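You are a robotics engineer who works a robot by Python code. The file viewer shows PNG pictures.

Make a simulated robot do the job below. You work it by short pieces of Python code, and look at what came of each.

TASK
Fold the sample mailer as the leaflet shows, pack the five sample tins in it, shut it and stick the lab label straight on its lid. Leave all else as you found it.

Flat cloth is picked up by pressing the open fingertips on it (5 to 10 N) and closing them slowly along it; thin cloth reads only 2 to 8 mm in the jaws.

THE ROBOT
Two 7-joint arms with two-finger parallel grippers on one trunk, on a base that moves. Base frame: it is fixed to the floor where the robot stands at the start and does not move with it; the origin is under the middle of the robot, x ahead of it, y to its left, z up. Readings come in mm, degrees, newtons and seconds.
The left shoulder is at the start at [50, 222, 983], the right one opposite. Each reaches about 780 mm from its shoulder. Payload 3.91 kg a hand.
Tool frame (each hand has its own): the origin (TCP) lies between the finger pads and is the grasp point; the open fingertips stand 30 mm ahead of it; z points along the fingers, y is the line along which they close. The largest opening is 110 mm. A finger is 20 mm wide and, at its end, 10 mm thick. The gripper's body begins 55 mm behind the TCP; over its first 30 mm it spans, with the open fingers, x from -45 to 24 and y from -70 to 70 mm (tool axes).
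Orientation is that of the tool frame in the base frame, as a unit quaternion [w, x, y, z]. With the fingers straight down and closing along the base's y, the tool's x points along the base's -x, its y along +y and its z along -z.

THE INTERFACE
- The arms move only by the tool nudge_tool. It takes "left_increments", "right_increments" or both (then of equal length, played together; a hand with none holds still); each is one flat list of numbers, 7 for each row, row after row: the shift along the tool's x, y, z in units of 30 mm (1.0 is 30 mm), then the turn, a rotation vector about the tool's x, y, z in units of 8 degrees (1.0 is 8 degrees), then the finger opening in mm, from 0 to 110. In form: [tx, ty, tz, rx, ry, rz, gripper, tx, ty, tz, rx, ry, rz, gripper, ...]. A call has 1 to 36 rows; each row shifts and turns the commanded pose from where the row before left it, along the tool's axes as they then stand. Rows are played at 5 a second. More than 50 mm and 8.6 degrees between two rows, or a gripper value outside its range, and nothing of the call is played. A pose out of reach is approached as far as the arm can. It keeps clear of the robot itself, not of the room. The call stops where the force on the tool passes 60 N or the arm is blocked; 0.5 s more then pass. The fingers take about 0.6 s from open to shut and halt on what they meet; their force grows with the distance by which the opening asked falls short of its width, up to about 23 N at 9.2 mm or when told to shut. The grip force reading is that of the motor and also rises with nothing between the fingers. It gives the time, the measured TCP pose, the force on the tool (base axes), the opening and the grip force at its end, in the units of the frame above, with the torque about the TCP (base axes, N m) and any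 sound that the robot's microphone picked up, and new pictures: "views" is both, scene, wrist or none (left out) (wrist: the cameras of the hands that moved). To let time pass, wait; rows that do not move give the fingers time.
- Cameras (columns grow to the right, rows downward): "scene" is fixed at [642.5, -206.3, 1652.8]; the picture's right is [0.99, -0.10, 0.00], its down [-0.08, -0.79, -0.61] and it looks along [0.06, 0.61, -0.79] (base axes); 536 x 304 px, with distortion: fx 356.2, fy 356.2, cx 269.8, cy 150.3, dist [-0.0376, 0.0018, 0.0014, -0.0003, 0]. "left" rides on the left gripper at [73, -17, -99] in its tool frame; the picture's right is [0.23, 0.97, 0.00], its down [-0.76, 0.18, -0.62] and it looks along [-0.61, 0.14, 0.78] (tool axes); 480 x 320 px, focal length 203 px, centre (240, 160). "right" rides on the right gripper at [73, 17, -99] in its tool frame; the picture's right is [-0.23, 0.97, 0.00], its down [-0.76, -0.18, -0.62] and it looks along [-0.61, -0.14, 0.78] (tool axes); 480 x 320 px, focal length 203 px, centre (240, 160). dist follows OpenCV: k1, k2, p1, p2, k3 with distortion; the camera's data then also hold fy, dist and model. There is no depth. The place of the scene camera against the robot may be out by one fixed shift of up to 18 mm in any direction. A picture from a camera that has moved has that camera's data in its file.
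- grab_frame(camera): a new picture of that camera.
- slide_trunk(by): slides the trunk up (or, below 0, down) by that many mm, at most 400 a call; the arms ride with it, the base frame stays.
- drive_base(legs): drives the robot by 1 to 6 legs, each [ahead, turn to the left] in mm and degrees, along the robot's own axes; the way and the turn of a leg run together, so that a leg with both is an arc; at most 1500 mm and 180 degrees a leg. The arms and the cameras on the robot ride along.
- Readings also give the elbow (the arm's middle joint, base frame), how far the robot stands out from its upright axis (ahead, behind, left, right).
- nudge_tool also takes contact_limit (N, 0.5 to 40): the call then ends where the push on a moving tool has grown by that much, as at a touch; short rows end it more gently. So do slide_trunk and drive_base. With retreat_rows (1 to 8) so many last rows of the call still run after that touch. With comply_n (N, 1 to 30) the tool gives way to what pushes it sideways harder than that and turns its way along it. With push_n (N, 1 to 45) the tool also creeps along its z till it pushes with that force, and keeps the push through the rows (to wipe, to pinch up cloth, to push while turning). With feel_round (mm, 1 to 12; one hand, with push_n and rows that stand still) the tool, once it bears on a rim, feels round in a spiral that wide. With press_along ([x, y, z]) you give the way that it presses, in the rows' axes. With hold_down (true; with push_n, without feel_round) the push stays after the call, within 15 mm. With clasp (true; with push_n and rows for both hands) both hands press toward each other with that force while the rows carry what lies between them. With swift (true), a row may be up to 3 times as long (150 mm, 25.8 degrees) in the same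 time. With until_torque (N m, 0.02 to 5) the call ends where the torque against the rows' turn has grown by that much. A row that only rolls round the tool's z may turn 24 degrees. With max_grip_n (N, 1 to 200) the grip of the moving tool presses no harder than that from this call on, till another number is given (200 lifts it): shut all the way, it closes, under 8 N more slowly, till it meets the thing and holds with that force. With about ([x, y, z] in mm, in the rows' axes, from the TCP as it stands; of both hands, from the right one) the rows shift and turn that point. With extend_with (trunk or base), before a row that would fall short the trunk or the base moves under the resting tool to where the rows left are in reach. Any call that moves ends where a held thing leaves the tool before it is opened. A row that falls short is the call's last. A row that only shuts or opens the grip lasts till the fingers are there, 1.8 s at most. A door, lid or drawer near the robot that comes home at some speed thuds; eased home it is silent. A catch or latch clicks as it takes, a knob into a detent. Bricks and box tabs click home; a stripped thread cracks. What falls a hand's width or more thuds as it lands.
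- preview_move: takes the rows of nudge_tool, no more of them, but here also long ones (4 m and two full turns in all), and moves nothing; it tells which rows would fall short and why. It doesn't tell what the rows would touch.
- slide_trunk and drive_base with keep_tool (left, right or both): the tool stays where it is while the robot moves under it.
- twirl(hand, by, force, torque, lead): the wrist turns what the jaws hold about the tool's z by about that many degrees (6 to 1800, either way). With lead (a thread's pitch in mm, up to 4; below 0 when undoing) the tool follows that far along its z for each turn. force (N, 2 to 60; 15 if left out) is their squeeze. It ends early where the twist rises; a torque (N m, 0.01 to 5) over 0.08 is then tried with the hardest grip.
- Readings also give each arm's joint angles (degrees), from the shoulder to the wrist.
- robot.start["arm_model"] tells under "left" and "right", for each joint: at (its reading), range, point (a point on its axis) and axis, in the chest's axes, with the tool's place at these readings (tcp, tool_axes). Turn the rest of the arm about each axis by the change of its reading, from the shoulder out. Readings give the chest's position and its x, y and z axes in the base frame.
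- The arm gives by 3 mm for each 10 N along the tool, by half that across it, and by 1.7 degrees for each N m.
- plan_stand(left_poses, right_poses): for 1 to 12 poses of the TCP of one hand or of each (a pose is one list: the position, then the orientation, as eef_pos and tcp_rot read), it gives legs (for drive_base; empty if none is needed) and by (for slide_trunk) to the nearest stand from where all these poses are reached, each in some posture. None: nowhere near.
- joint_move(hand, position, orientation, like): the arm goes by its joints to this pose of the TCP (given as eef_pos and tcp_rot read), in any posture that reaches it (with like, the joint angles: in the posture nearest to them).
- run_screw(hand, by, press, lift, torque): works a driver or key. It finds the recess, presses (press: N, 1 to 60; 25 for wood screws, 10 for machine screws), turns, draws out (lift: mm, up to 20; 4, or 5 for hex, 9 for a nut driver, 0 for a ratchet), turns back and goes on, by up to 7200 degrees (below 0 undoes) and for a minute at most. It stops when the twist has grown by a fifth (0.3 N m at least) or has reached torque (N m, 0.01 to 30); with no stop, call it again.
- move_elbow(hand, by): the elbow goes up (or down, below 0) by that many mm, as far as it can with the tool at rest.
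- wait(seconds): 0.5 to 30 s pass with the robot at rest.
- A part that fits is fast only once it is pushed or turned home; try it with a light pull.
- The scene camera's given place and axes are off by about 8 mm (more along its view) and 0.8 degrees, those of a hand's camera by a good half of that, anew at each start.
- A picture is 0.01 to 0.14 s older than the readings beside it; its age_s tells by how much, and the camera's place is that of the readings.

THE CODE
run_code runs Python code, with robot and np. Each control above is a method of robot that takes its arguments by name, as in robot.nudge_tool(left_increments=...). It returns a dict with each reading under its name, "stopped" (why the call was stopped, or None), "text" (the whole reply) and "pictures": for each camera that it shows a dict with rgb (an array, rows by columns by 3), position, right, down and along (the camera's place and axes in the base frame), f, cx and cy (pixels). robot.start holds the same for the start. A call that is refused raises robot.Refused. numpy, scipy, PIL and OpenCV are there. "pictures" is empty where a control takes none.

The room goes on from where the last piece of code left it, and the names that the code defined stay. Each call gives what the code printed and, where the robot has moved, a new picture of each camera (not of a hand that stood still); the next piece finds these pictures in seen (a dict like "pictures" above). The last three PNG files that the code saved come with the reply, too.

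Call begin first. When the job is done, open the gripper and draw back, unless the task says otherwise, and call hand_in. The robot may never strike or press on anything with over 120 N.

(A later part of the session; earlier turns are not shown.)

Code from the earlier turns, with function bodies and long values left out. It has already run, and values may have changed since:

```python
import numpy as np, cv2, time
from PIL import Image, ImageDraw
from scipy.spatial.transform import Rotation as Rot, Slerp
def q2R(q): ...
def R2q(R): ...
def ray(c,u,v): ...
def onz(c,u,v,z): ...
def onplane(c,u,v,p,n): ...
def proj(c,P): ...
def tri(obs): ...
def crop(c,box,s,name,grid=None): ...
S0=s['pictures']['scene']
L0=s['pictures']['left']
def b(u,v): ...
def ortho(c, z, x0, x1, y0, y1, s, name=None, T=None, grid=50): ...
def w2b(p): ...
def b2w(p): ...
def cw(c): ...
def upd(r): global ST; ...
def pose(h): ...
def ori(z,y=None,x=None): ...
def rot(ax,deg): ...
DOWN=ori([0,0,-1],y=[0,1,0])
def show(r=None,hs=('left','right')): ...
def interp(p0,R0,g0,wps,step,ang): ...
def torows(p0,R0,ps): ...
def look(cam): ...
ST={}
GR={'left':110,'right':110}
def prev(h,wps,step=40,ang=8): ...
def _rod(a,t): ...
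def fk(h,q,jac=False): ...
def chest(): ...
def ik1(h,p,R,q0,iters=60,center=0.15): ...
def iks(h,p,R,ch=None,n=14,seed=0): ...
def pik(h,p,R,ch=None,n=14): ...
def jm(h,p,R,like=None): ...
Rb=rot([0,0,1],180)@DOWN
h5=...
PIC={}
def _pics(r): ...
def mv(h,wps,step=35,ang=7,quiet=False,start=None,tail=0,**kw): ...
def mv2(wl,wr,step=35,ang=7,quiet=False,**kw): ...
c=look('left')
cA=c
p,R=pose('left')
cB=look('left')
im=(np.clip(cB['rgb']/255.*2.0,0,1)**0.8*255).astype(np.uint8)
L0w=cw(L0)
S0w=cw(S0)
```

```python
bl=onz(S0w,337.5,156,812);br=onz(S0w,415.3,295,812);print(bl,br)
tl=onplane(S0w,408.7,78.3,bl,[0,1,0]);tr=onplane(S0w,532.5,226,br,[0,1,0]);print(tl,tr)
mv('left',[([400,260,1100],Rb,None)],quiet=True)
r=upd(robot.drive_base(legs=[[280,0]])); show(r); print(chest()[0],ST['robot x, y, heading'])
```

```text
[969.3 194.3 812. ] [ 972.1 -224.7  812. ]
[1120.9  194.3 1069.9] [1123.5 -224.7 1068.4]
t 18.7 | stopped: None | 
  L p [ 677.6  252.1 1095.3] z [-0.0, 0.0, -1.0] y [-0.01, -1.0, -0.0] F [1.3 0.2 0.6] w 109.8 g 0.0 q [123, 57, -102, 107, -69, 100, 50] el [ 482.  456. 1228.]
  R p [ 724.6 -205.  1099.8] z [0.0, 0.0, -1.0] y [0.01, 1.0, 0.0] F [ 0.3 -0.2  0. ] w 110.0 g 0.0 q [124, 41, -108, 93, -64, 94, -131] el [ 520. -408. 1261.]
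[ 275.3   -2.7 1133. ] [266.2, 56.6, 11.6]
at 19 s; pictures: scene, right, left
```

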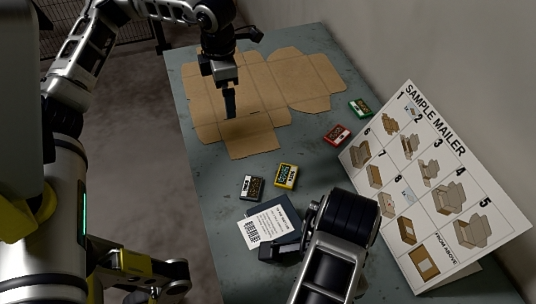

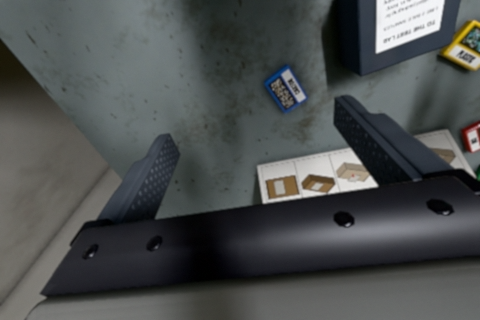

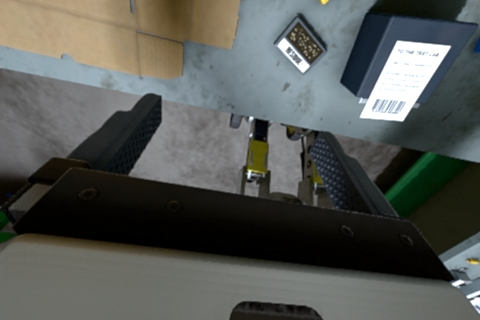

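```python
CAMOFF={'left':np.array([73,-17,-99.]),'right':np.array([73,17,-99.])}
nrm=np.array([-0.861,0,0.509]);up=np.array([0.509,0,0.861])
def leafpose(h,s,v,d=190,yaw=0):
    T=np.array([970,v,812])+s*up
    R=rot([0,0,1],yaw)@ori([np.cos(np.radians(12)),0,-np.sin(np.radians(12))],x=[0,0,1])
    dirn=R@np.array([-0.39,0.1 if h=='left' else -0.1,0.91]);dirn/=np.linalg.norm(dirn)
    return T-d*dirn-R@CAMOFF[h],R
for s_,v_ in((190,100),(190,0),(190,-130),(70,120),(70,-20)):
    p,R=leafpose('left',s_,v_,yaw=-10 if v_>-50 else -25);print(p,(p+R@[0,0,30]-[970,0,812])@nrm); pik('left',p,R)
```

```text
[995.4 114.7 992.6] 42.0125711754513
l [ 78  27 -90  71   1 -35 -93] margin 50 elbow [ 597.  334. 1077.]
l [ 44 -17  11  71   2 -37 158] margin 6 elbow [539. 134. 940.]
[995.4  14.7 992.6] 42.0125711754513
l [ 77  12 -88  61   0 -41 -94] margin 35 elbow [ 617.  256. 1069.]
[1001.6  -97.3  992.6] 38.625617102925744
l [  77   -6  -84   37    5  -20 -106] margin 17 elbow [ 614.  166. 1067.]
[934.3 134.7 889.2] 42.01257117545105
l [ 64  34 -89  80 -21 -39 -78] margin 57 elbow [ 561.  365. 1018.]
l [  47   30  -63   80  -20  -34 -101] margin 53 elbow [531. 351. 960.]
l [ 25 -13   7  80  14 -29 151] margin 10 elbow [468. 152. 878.]
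l [ 59  33 -82  80 159  38  96] margin 5 elbow [ 554.  364. 1002.]
[934.3  -5.3 889.2] 42.01257117545105
l [ 63  12 -88  68 -19 -48 -84] margin 35 elbow [ 592.  257. 1000.]
l [ 41   2 -47  68 149  37  63] margin 15 elbow [532. 214. 916.]
at 19 s; pictures: none, as the robot has not moved
```

```python
mv('right',[([680,-300,1120],DOWN,None)],quiet=True)
p,R=leafpose('left',190,100,yaw=-10)
jm('left',p+[-80,0,90],R,[78,27,-90,71,1,-35,-93])
LF=[]
for s_,v_ in((190,105),(190,0),(190,-130)):
    p,R=leafpose('left',s_,v_,yaw=-10 if v_>-50 else -25)
    mv('left',[(p,R,None)]); LF.append(look('left'))
def leafimg(c,v0,v1,s0,s1,sc,name):
    T=np.eye(4);T[:3,0]=up;T[:3,1]=[0,1,0];T[:3,2]=nrm;T[:3,3]=[970,0,812]
    return ortho(c,0,s0,s1,v0,v1,sc,name,T=T,grid=0)
leafimg(LF[0],10,200,120,270,6,'a.png');leafimg(LF[1],-100,90,120,270,6,'b.png');leafimg(LF[2],-225,-35,120,270,6,'c.png');
```

```text
t 24.0 | stopped: None | 
  L p [ 915.9  115.8 1082.4] z [0.96, -0.17, -0.21] y [-0.17, -0.98, 0.0] F [-0.4  0.2  0.1] w 109.8 g 0.1 q [85, 39, -86, 99, 13, -52, -102] el [ 574.  388. 1115.]
t 25.3 | stopped: None | left joints allow a turn about the tool's z of: [130.0, -240.0]
  L p [994.4 118.5 992.6] z [0.96, -0.17, -0.21] y [-0.17, -0.98, -0.0] F [0.2 0.5 0.5] w 109.8 g 0.1 q [76, 28, -86, 71, 1, -34, -96] el [ 594.  337. 1069.]
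t 26.5 | stopped: None | left joints allow a turn about the tool's z of: [130.0, -200.0]
  L p [994.5  17.1 991.3] z [0.96, -0.17, -0.21] y [-0.17, -0.98, 0.0] F [-0.  -0.1  0.6] w 109.8 g 0.1 q [76, 12, -86, 61, -1, -41, -96] el [ 614.  258. 1059.]
t 27.8 | stopped: None | left joints allow a turn about the tool's z of: [130.0, -160.0]
  L p [999.8 -99.4 994. ] z [0.89, -0.41, -0.2] y [-0.42, -0.91, -0.01] F [-0.5 -0.7  0. ] w 109.8 g 0.0 q [78, -6, -88, 38, 3, -20, -100] el [ 619.  167. 1074.]
at 28 s; pictures: scene, right, left, a.png, b.png, c.png
```

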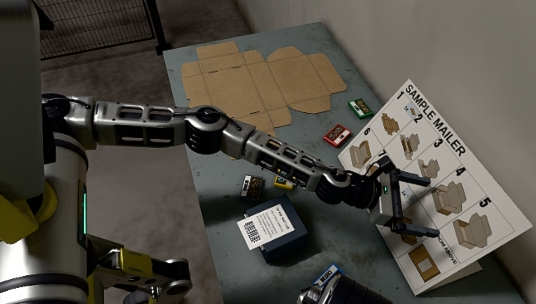

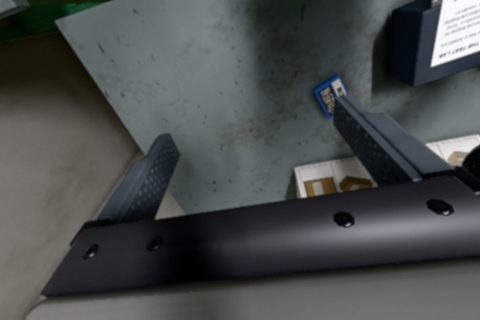

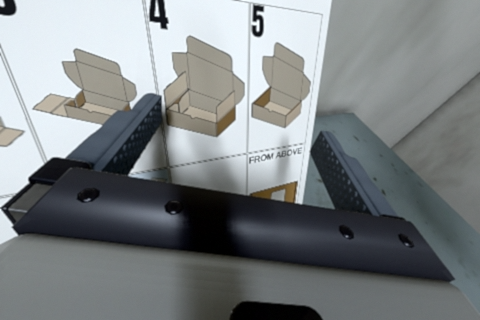

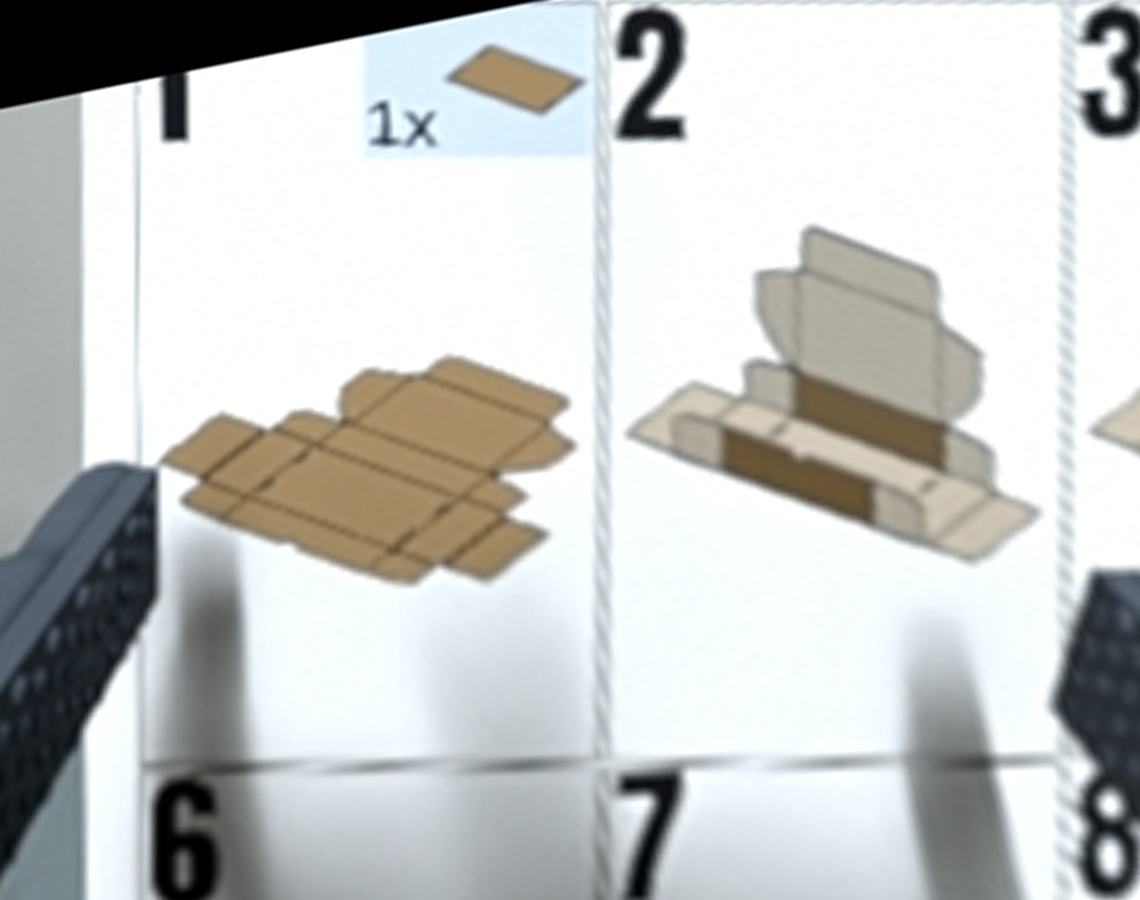

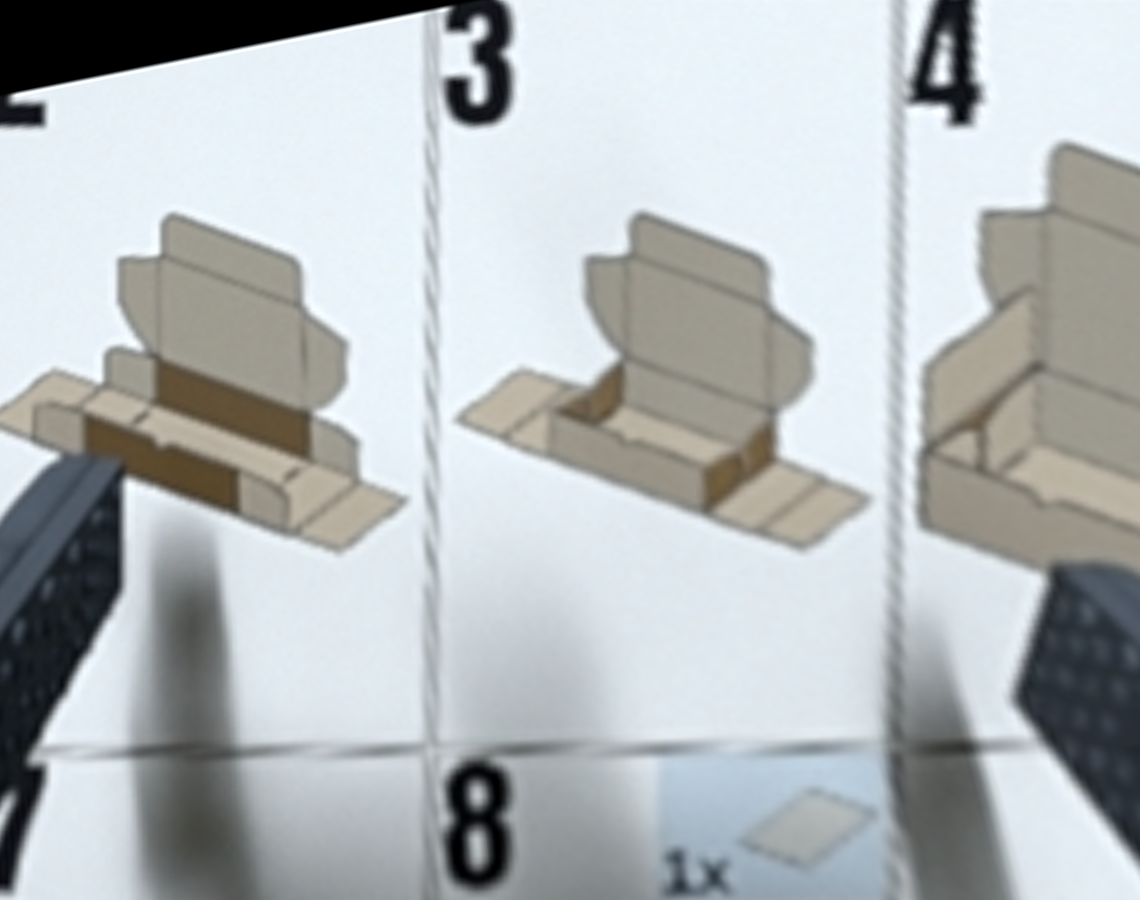

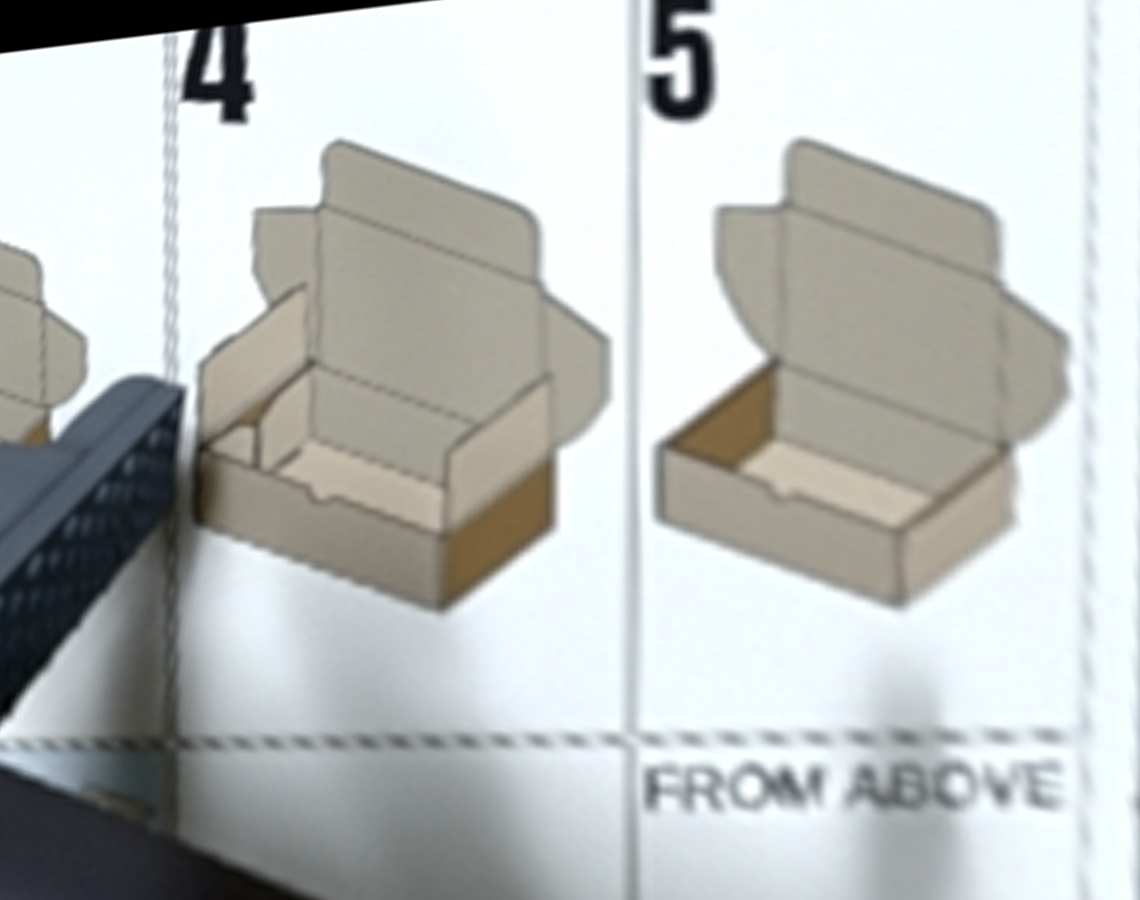

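```python
def leafpose2(h,s,v,d,yaw,pit):
    T=np.array([970,v,812])+s*up
    R=rot([0,0,1],yaw)@ori([np.cos(np.radians(pit)),0,-np.sin(np.radians(pit))],x=[0,0,1])
    dirn=R@np.array([-0.42,0.1 if h=='left' else -0.1,0.90]);dirn/=np.linalg.norm(dirn)
    return T-d*dirn-R@CAMOFF[h],R
LF2=[]
for s_,v_,yw in ((70,-125,-25),(70,-10,-15),(70,110,-10)):
    p,R=leafpose2('left',s_,v_,195,yw,30); print(p,(p+R@[0,0,30]-[970,0,812])@nrm)
    mv('left',[(p,R,None)]); LF2.append(look('left'))
leafimg(LF2[2],10,200,0,150,6,'a.png');leafimg(LF2[1],-100,90,0,150,6,'b.png');leafimg(LF2[0],-225,-35,0,150,6,'c.png');
```

```text
[950.5 -96.5 918.5] 43.08869646893599
t 29.0 | stopped: None | left joints allow a turn about the tool's z of: [100.0, -220.0]
  L p [954.9 -94.6 919.2] z [0.78, -0.37, -0.5] y [-0.43, -0.9, 0.0] F [ 0.4 -1.1  0.1] w 109.8 g 0.0 q [81, -2, -100, 49, 37, -30, -117] el [ 620.  190. 1083.]
[946.4   8.5 918.5] 45.2952155319827
t 30.1 | stopped: None | left joints allow a turn about the tool's z of: [110.0, -250.0]
  L p [945.    9.1 920.1] z [0.84, -0.23, -0.5] y [-0.26, -0.96, 0.0] F [ 0.8 -0.2  0.2] w 109.8 g 0.1 q [80, 16, -98, 70, 25, -42, -105] el [ 617.  276. 1080.]
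[945.  123.3 918.5] 46.066725690823304
t 31.5 | stopped: None | left joints allow a turn about the tool's z of: [120.0, -300.0]
  L p [944.7 122.  916.6] z [0.85, -0.15, -0.5] y [-0.17, -0.98, -0.01] F [ 0.1 -0.  -0.6] w 109.8 g 0.0 q [80, 31, -98, 79, 24, -41, -104] el [ 586.  353. 1086.]
at 32 s; pictures: scene, left, a.png, b.png, c.png
```

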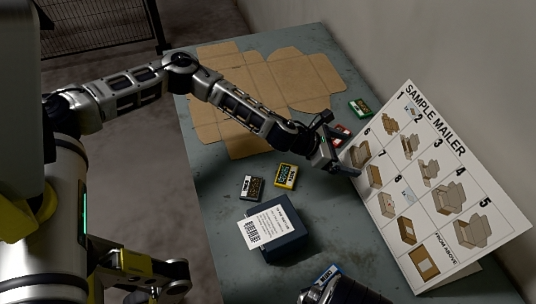

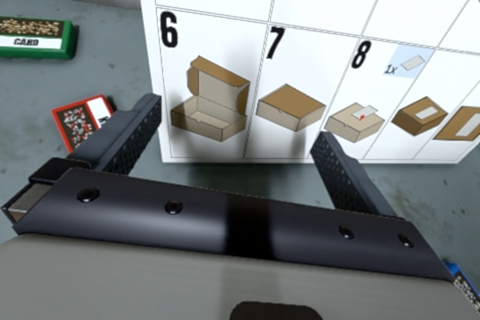

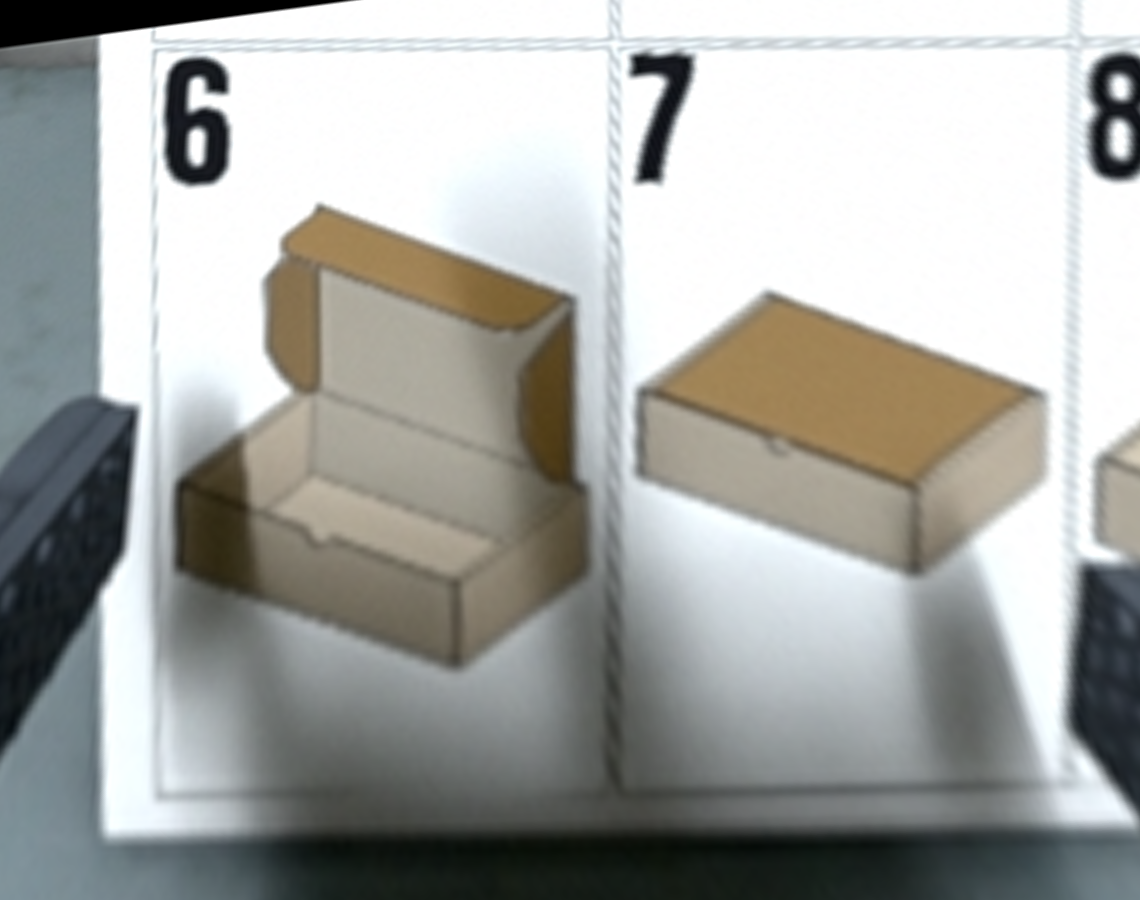

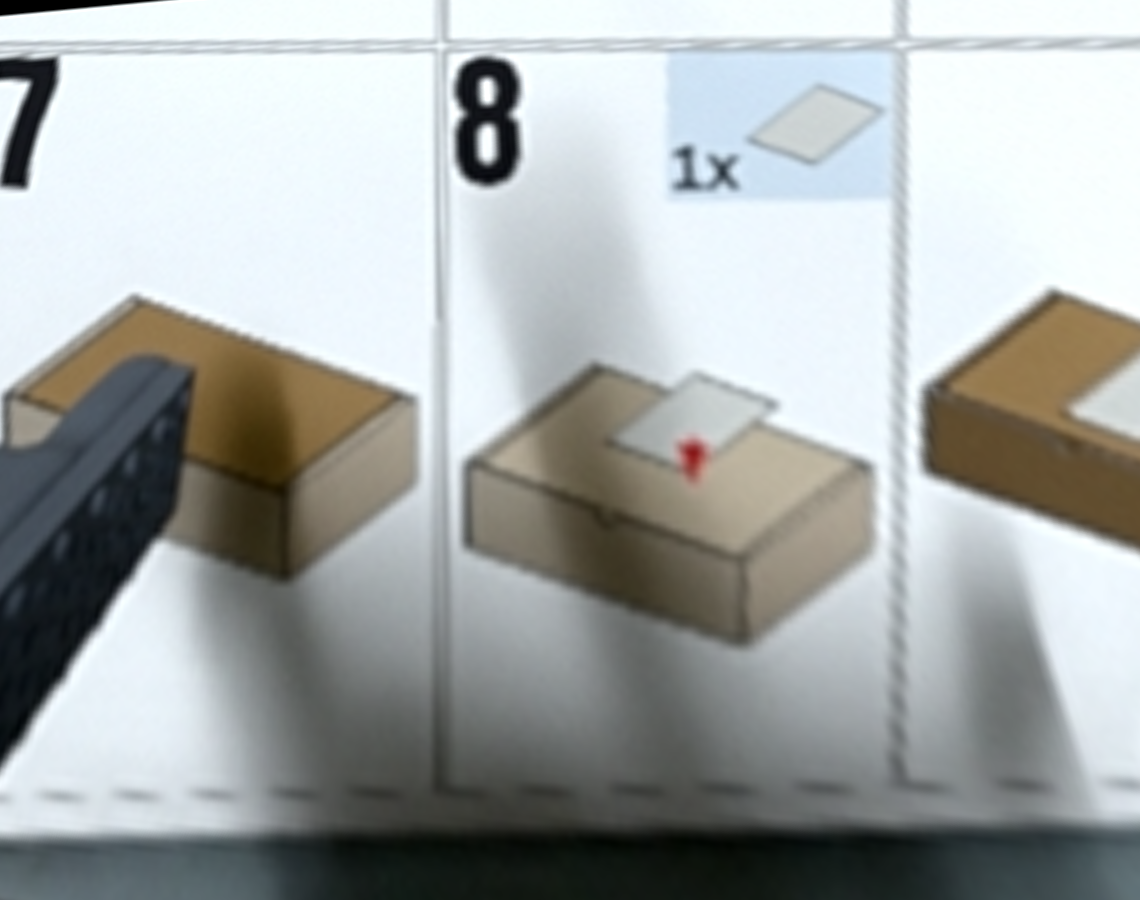

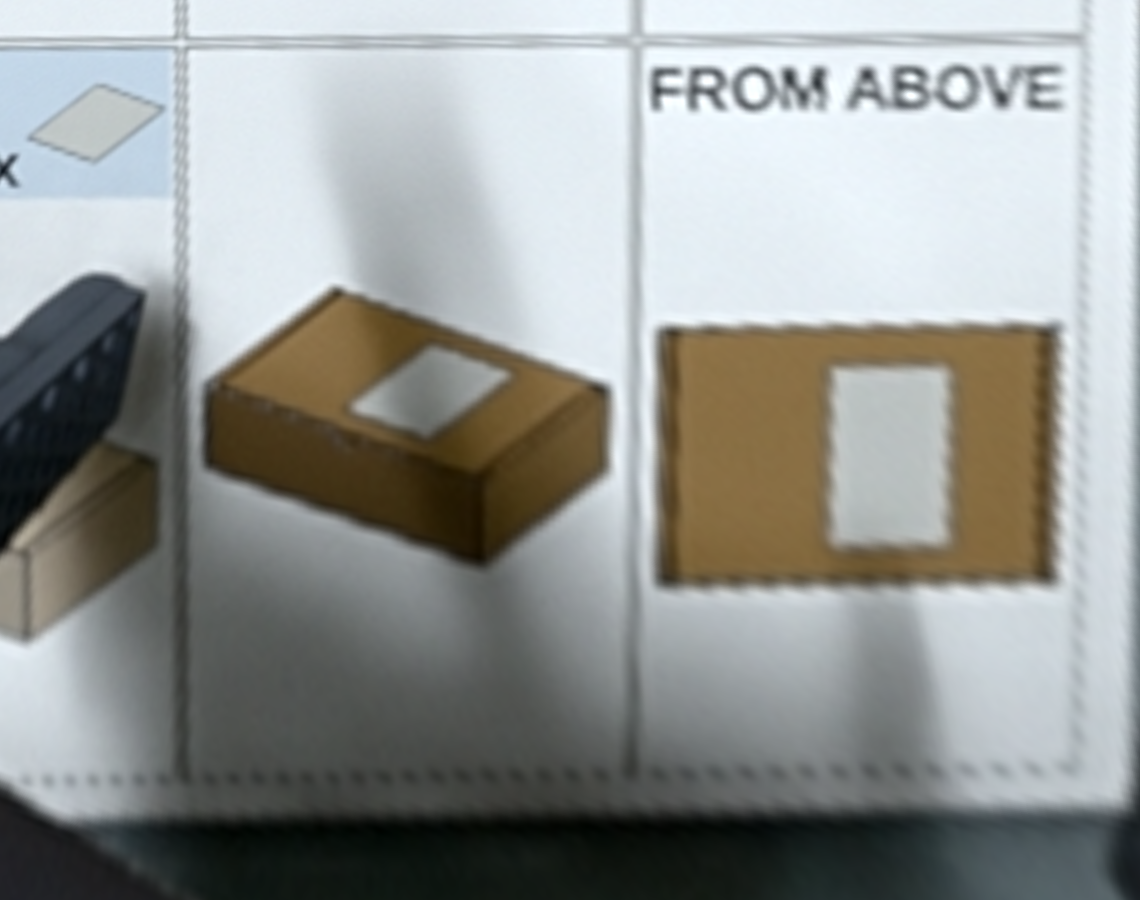

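```python
mv('left',[([860,130,1040],None,None)],quiet=True)
Rv=rot([0,1,0],-20)@Rb
mv('left',[([790,130,1060],Rv,None)])
cT=look('left')
ortho(cT,830,560,900,-180,330,2.4,'a.png');
```

```text
t 34.7 | stopped: None | left joints allow a turn about the tool's z of: [50.0, -290.0]
  L p [ 791.2  126.7 1061.9] z [0.34, -0.0, -0.94] y [0.0, -1.0, 0.01] F [-0.5  0.   0.1] w 109.8 g 0.1 q [106, 35, -90, 95, 86, -88, -118] el [ 576.  373. 1198.]
at 35 s; pictures: scene, left, a.png
```

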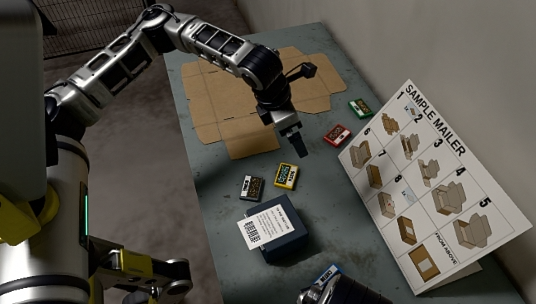

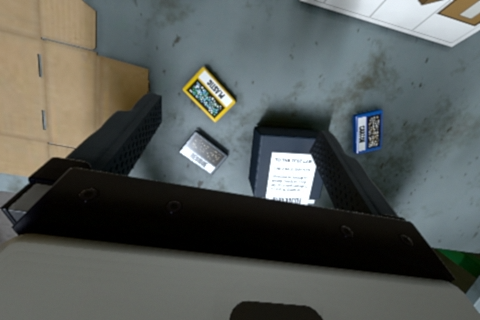

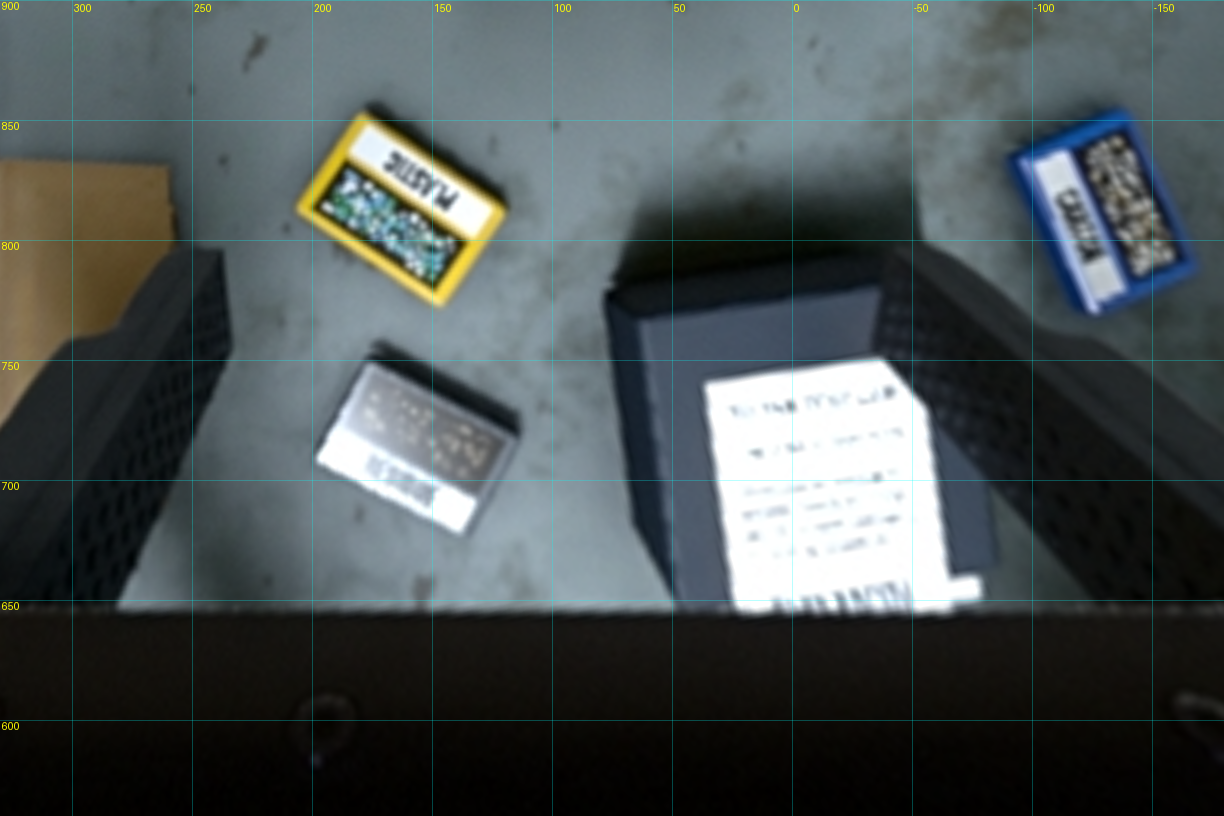

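```python
mv2([([680,250,1120],Rb,None)],[([680,-250,1120],DOWN,None)])
r=upd(robot.drive_base(legs=[[0,90.8],[550,0],[0,-90]])); show(r); print(chest()[0],ST['robot x, y, heading'])
```

```text
t 36.4 | stopped: None | left joints allow a turn about the tool's z of: [40.0, -310.0] / right joints allow a turn about the tool's z of: [320.0, -40.0]
  L p [ 679.   250.7 1119.4] z [-0.0, 0.01, -1.0] y [0.0, -1.0, -0.01] F [-0.5 -0.2  0.2] w 109.8 g 0.1 q [116, 55, -88, 103, 110, -109, -128] el [ 498.  452. 1211.]
  R p [ 680.3 -250.5 1123.3] z [0.0, 0.0, -1.0] y [-0.0, 1.0, 0.0] F [ 0.2 -0.6  0.5] w 110.0 g 0.0 q [130, 51, -107, 101, -63, 100, -132] el [ 481. -446. 1254.]
t 47.2 | stopped: None | 
  L p [ 658.3  818.2 1118.7] z [-0.0, 0.01, -1.0] y [0.04, -1.0, -0.01] F [0.3 0.8 0.1] w 109.8 g 0.0 q [116, 55, -88, 103, 110, -109, -128] el [ 471. 1010. 1207.]
  R p [ 682.   318.6 1123.6] z [-0.0, -0.0, -1.0] y [-0.04, 1.0, -0.0] F [0.4 0.3 0.7] w 110.0 g 0.0 q [130, 51, -107, 100, -63, 100, -132] el [ 483.  117. 1252.]
[ 265.2  549.9 1129. ] [139.1, 594.9, 14.1]
at 47 s; pictures: scene, right, left
```

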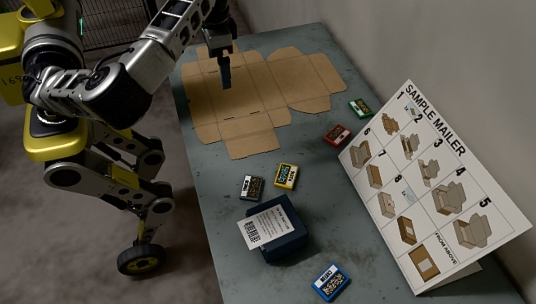

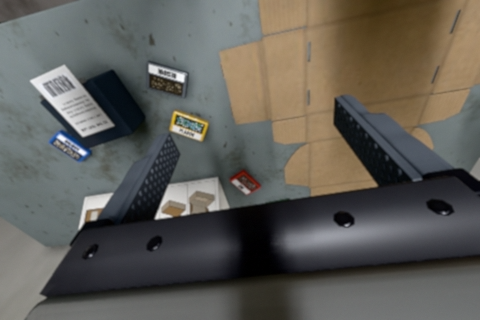

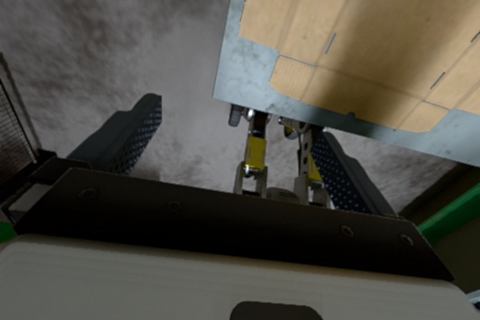

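```python
mv('right',[([620,200,1120],DOWN,None)],quiet=True)
Rv=rot([0,1,0],-22)@Rb
SV=[]
for p in ([760,700,1020],[760,450,1020],[860,560,1080]):
    mv('left',[(p,Rv if p[0]<800 else rot([0,1,0],-40)@Rb,None)]); SV.append(look('left'))
ortho(SV[0],813,540,940,480,900,2.8,'a.png');ortho(SV[1],813,540,940,240,660,2.8,'b.png');ortho(SV[2],813,760,1180,330,780,2.6,'c.png');
```

```text
t 50.1 | stopped: None | left joints allow a turn about the tool's z of: [50.0, -290.0]
  L p [ 760.9  697.  1020.4] z [0.37, 0.0, -0.93] y [0.0, -1.0, -0.0] F [-0.5  0.2  0.1] w 109.8 g 0.2 q [103, 38, -94, 103, 82, -82, -115] el [ 546.  943. 1187.]
t 52.1 | stopped: None | left joints allow a turn about the tool's z of: [60.0, -280.0]
  L p [ 757.1  452.5 1022.1] z [0.38, 0.0, -0.93] y [0.0, -1.0, -0.0] F [ 0.8 -0.4 -0.2] w 109.8 g 0.0 q [103, -7, -93, 71, 82, -85, -103] el [ 597.  724. 1197.]
t 53.6 | stopped: None | left joints allow a turn about the tool's z of: [60.0, -330.0]
  L p [ 862.   560.6 1078. ] z [0.65, -0.0, -0.76] y [-0.0, -1.0, 0.0] F [-0.1  0.3  0. ] w 109.8 g 0.0 q [106, 9, -95, 75, 69, -75, -112] el [ 594.  811. 1207.]
at 54 s; pictures: scene, right, left, a.png, b.png, c.png
```

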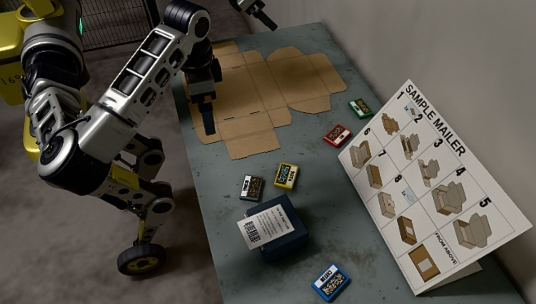

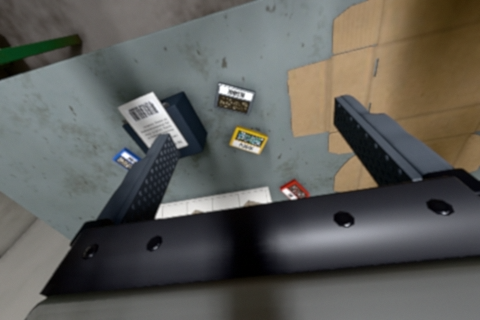

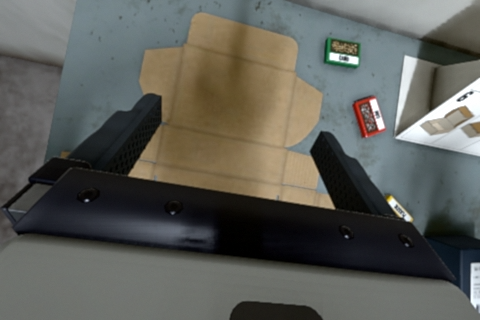

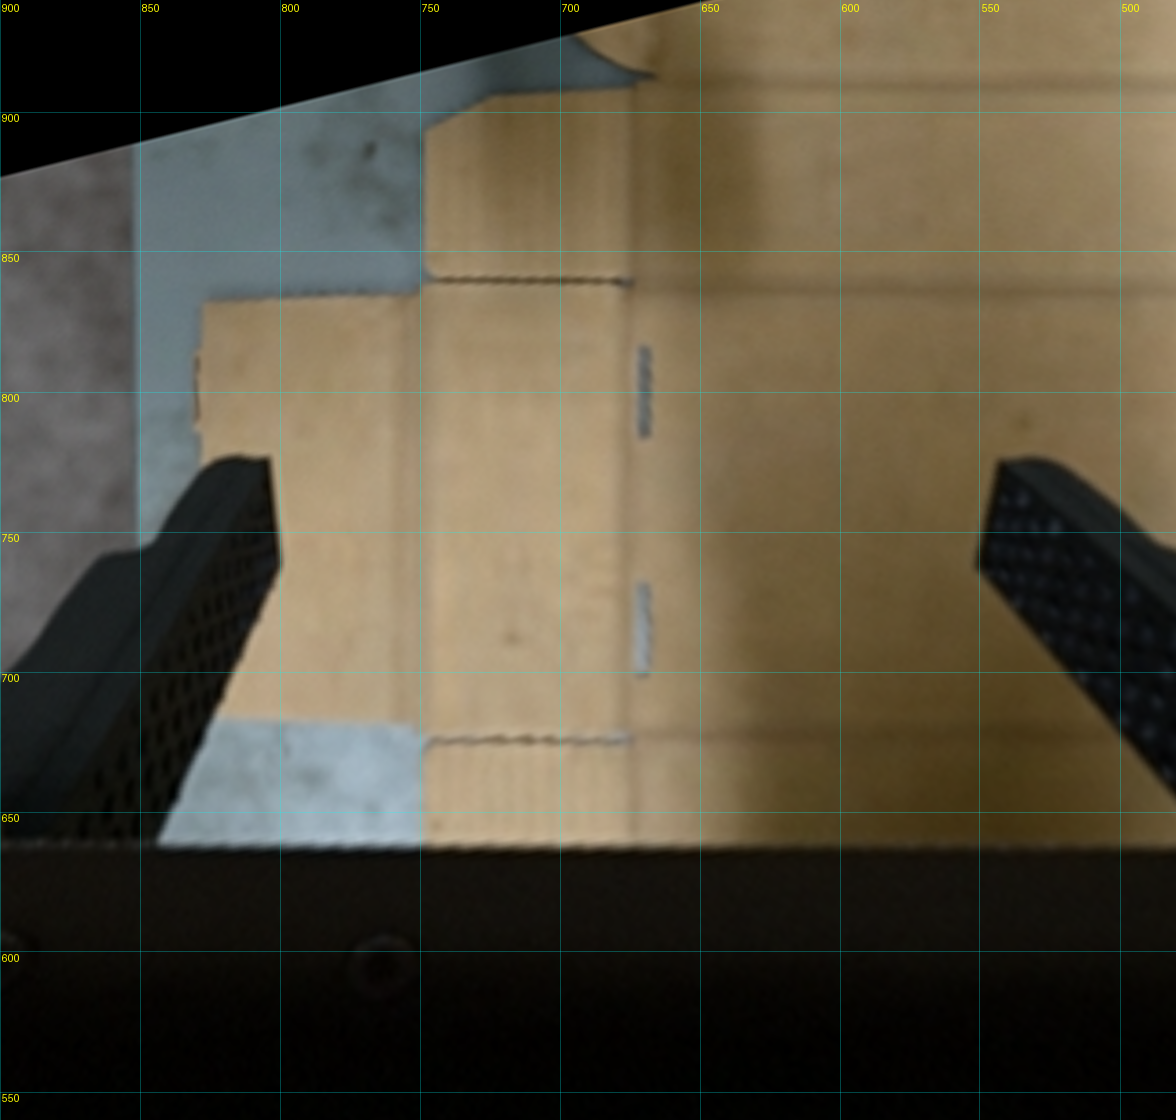

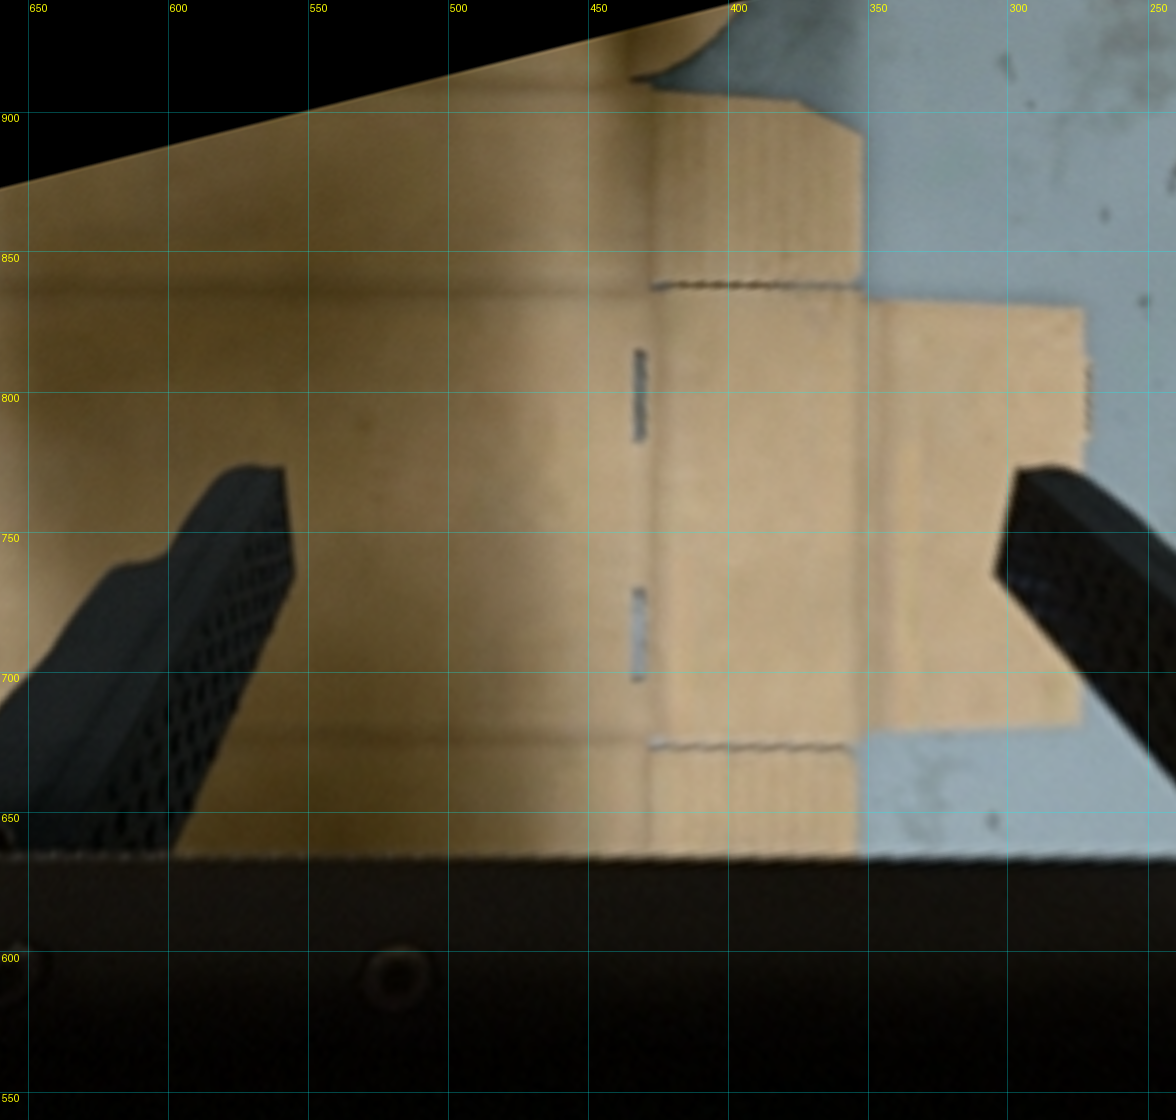

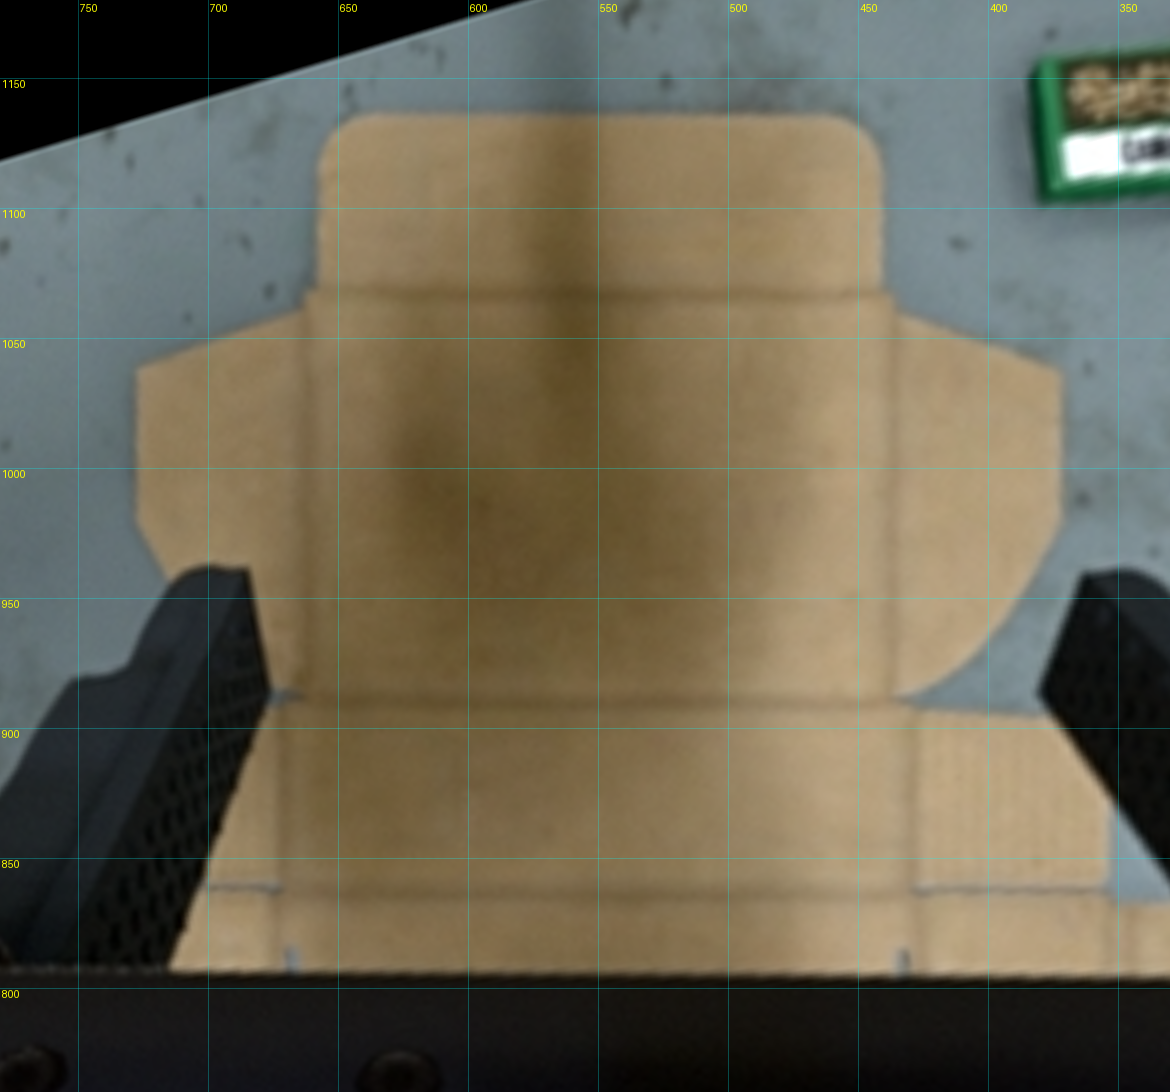

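```python
Rs=ori([0.25,-np.cos(np.radians(22)),-np.sin(np.radians(22))],x=[0,0,-1])
o=pik('left',[720,850,900],Rs)
mv('left',[([740,760,1080],Rv,None)],quiet=True)
mv('right',[([610,300,900],DOWN,0)])
r=mv('right',[([610,300,835],DOWN,0)],step=5,contact_limit=3)
print(r['text'])
```

```text
l [ 65  70 -87  81 -18  59  76] margin 56 elbow [ 409. 1049. 1080.]
l [ 25  59 -26  81 -50  71  95] margin 44 elbow [ 386. 1024.  990.]
l [ 20  52 -14  81 120 -77 -80] margin 38 elbow [ 386. 1006.  960.]
t 57.5 | stopped: None | right joints allow a turn about the tool's z of: [290.0, -50.0]
  R p [608.1 302.1 900. ] z [0.0, 0.0, -1.0] y [0.0, 1.0, 0.0] F [-0.4 -0.3  0.8] w 0.0 g 17.8 q [110, 67, -121, 128, -92, 75, -118] el [ 458.   66. 1160.]
t 60.8 | stopped: None | right joints allow a turn about the tool's z of: [290.0, -50.0]
  R p [610.1 296.7 837.2] z [0.0, 0.0, -1.0] y [-0.01, 1.0, 0.0] F [-0.7  0.4  0.9] w 0.0 g 18.4 q [99, 64, -123, 124, -101, 67, -118] el [ 472.   70. 1140.]
t: 60.8
left_eef_pos: [557.8, 902.2, 1081.1]
left_tcp_rot: [-0.019, 0.976, 0.107, 0.189]
left_ft_force: [0.6, -0.3, -0.2]
left_wrist_torque: [-0.03, -0.07, 0.03]
left_width: 109.8
left_grip_force: 0.1
left_joint angles: [111.7, 48.9, -92.4, 106.3, 89.6, -86.9, -123.8]
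left_elbow: [274.8, 1073.3, 1205.3]
right_eef_pos: [532.2, 420.8, 837.2]
right_tcp_rot: [0.0, -0.112, 0.994, 0.0]
right_ft_force: [-0.8, 0.2, 0.9]
right_wrist_torque: [-0.06, 0.0, 0.03]
right_width: 0.0
right_grip_force: 18.4
right_joint angles: [99.2, 64.4, -123.1, 124.1, -101.0, 67.4, -118.2]
right_elbow: [445.8, 170.1, 1140.1]
right joints allow a turn about the tool's z of: [290.0, -50.0]
trunk travel left (down, up): [-370.0, 112.0]
robot x, y, heading: [139.1, 594.9, 14.1]
stands out: [532.0, 293.0, 495.0, 553.0]
chest position: [139.8, 594.1, 1129.3]
chest axes: [[0.9705, 0.2413, 0.0], [-0.2413, 0.9705, 0.0], [0.0, 0.0, 1.0]]
at 61 s; pictures: scene, right, left
```

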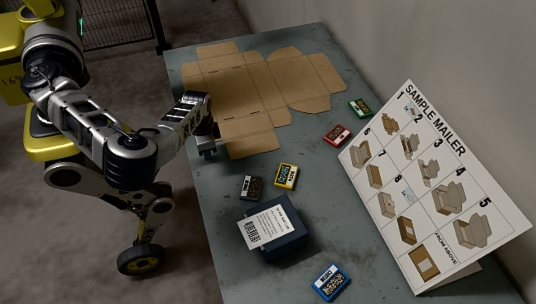

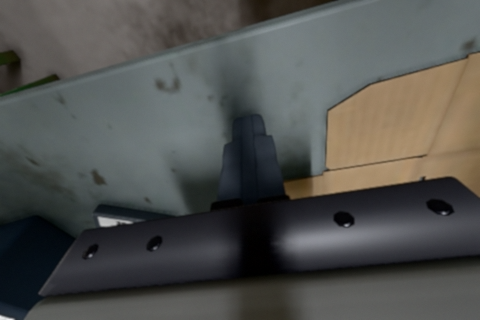

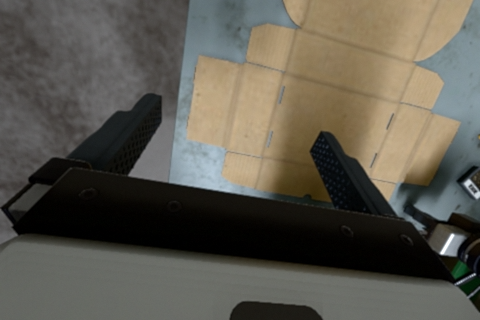

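```python
for i in range(2):
    r=upd(robot.nudge_tool(right_increments=[0,0,0,0,0,0,0]*2)); show(r,('right',))
r=mv('right',[(pose('right')[0]+[0,0,-14],None,0)],step=1.5,contact_limit=3)
r=upd(robot.wait(seconds=0.6)); show(r,('right',))
```

```text
t 61.2 | stopped: None | right joints allow a turn about the tool's z of: [290.0, -50.0]
  R p [610.2 296.8 837.3] z [0.0, 0.0, -1.0] y [-0.01, 1.0, 0.0] F [-0.5 -0.2 -0.4] w 0.0 g 18.5 q [99, 64, -123, 124, -101, 67, -118] el [ 472.   70. 1140.]
t 61.7 | stopped: None | right joints allow a turn about the tool's z of: [290.0, -50.0]
  R p [610.1 296.8 837.3] z [0.0, 0.0, -1.0] y [-0.01, 1.0, 0.0] F [ 0.5  0.1 -0.6] w 0.0 g 17.5 q [99, 64, -123, 124, -101, 67, -118] el [ 468.   71. 1139.]
t 63.5 | stopped: stopped in row 6 (right hand): the force on the tool changed by as much as was asked; the commanded pose now lies on the row's line, as far along as the tool got | right joints allow a turn about the tool's z of: [290.0, -50.0] / stopped in row 6 (right hand): the force on the tool changed by as much as was asked; the commanded pose now lies on the row's line, as far along as the tool got
  R p [610.7 296.3 829.3] z [0.0, 0.0, -1.0] y [-0.01, 1.0, 0.0] F [ 0.6 -0.5  0.6] w 0.0 g 18.4 q [98, 64, -123, 124, -102, 67, -118] el [ 471.   71. 1137.]
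t 64.1 | stopped: None | 
  R p [610.7 296.2 829.3] z [0.0, 0.0, -1.0] y [-0.01, 1.0, 0.0] F [ 0.1 -0.7  0.1] w 0.0 g 18.6 q [98, 64, -123, 124, -102, 67, -118] el [ 471.   71. 1137.]
at 64 s; pictures: scene, right
```

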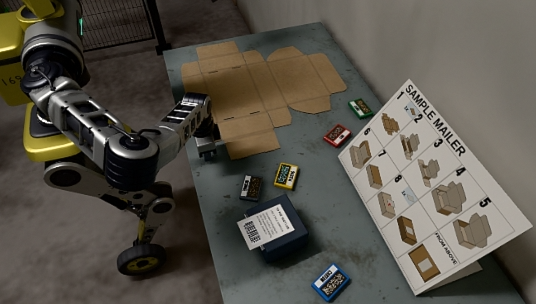

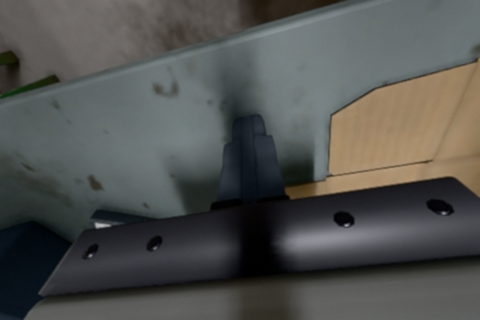

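```python
for i in range(4):
    r=upd(robot.nudge_tool(right_increments=[0,0,1/30,0,0,0,0]+[0]*7*3)); print(pose('right')[0],b2w(ST['right_ft_force']))
    if ST['right_ft_force'][2]>8: break
```

```text
[610.7 296.3 829.3] [-0.8 -2.1  2.4]
[610.7 296.4 829.3] [-2.  -2.8  6. ]
[610.7 296.4 829.3] [-1.8 -3.1  7.7]
[610.7 296.3 829.3] [-1.2 -2.   9.7]
at 68 s; pictures: scene
```

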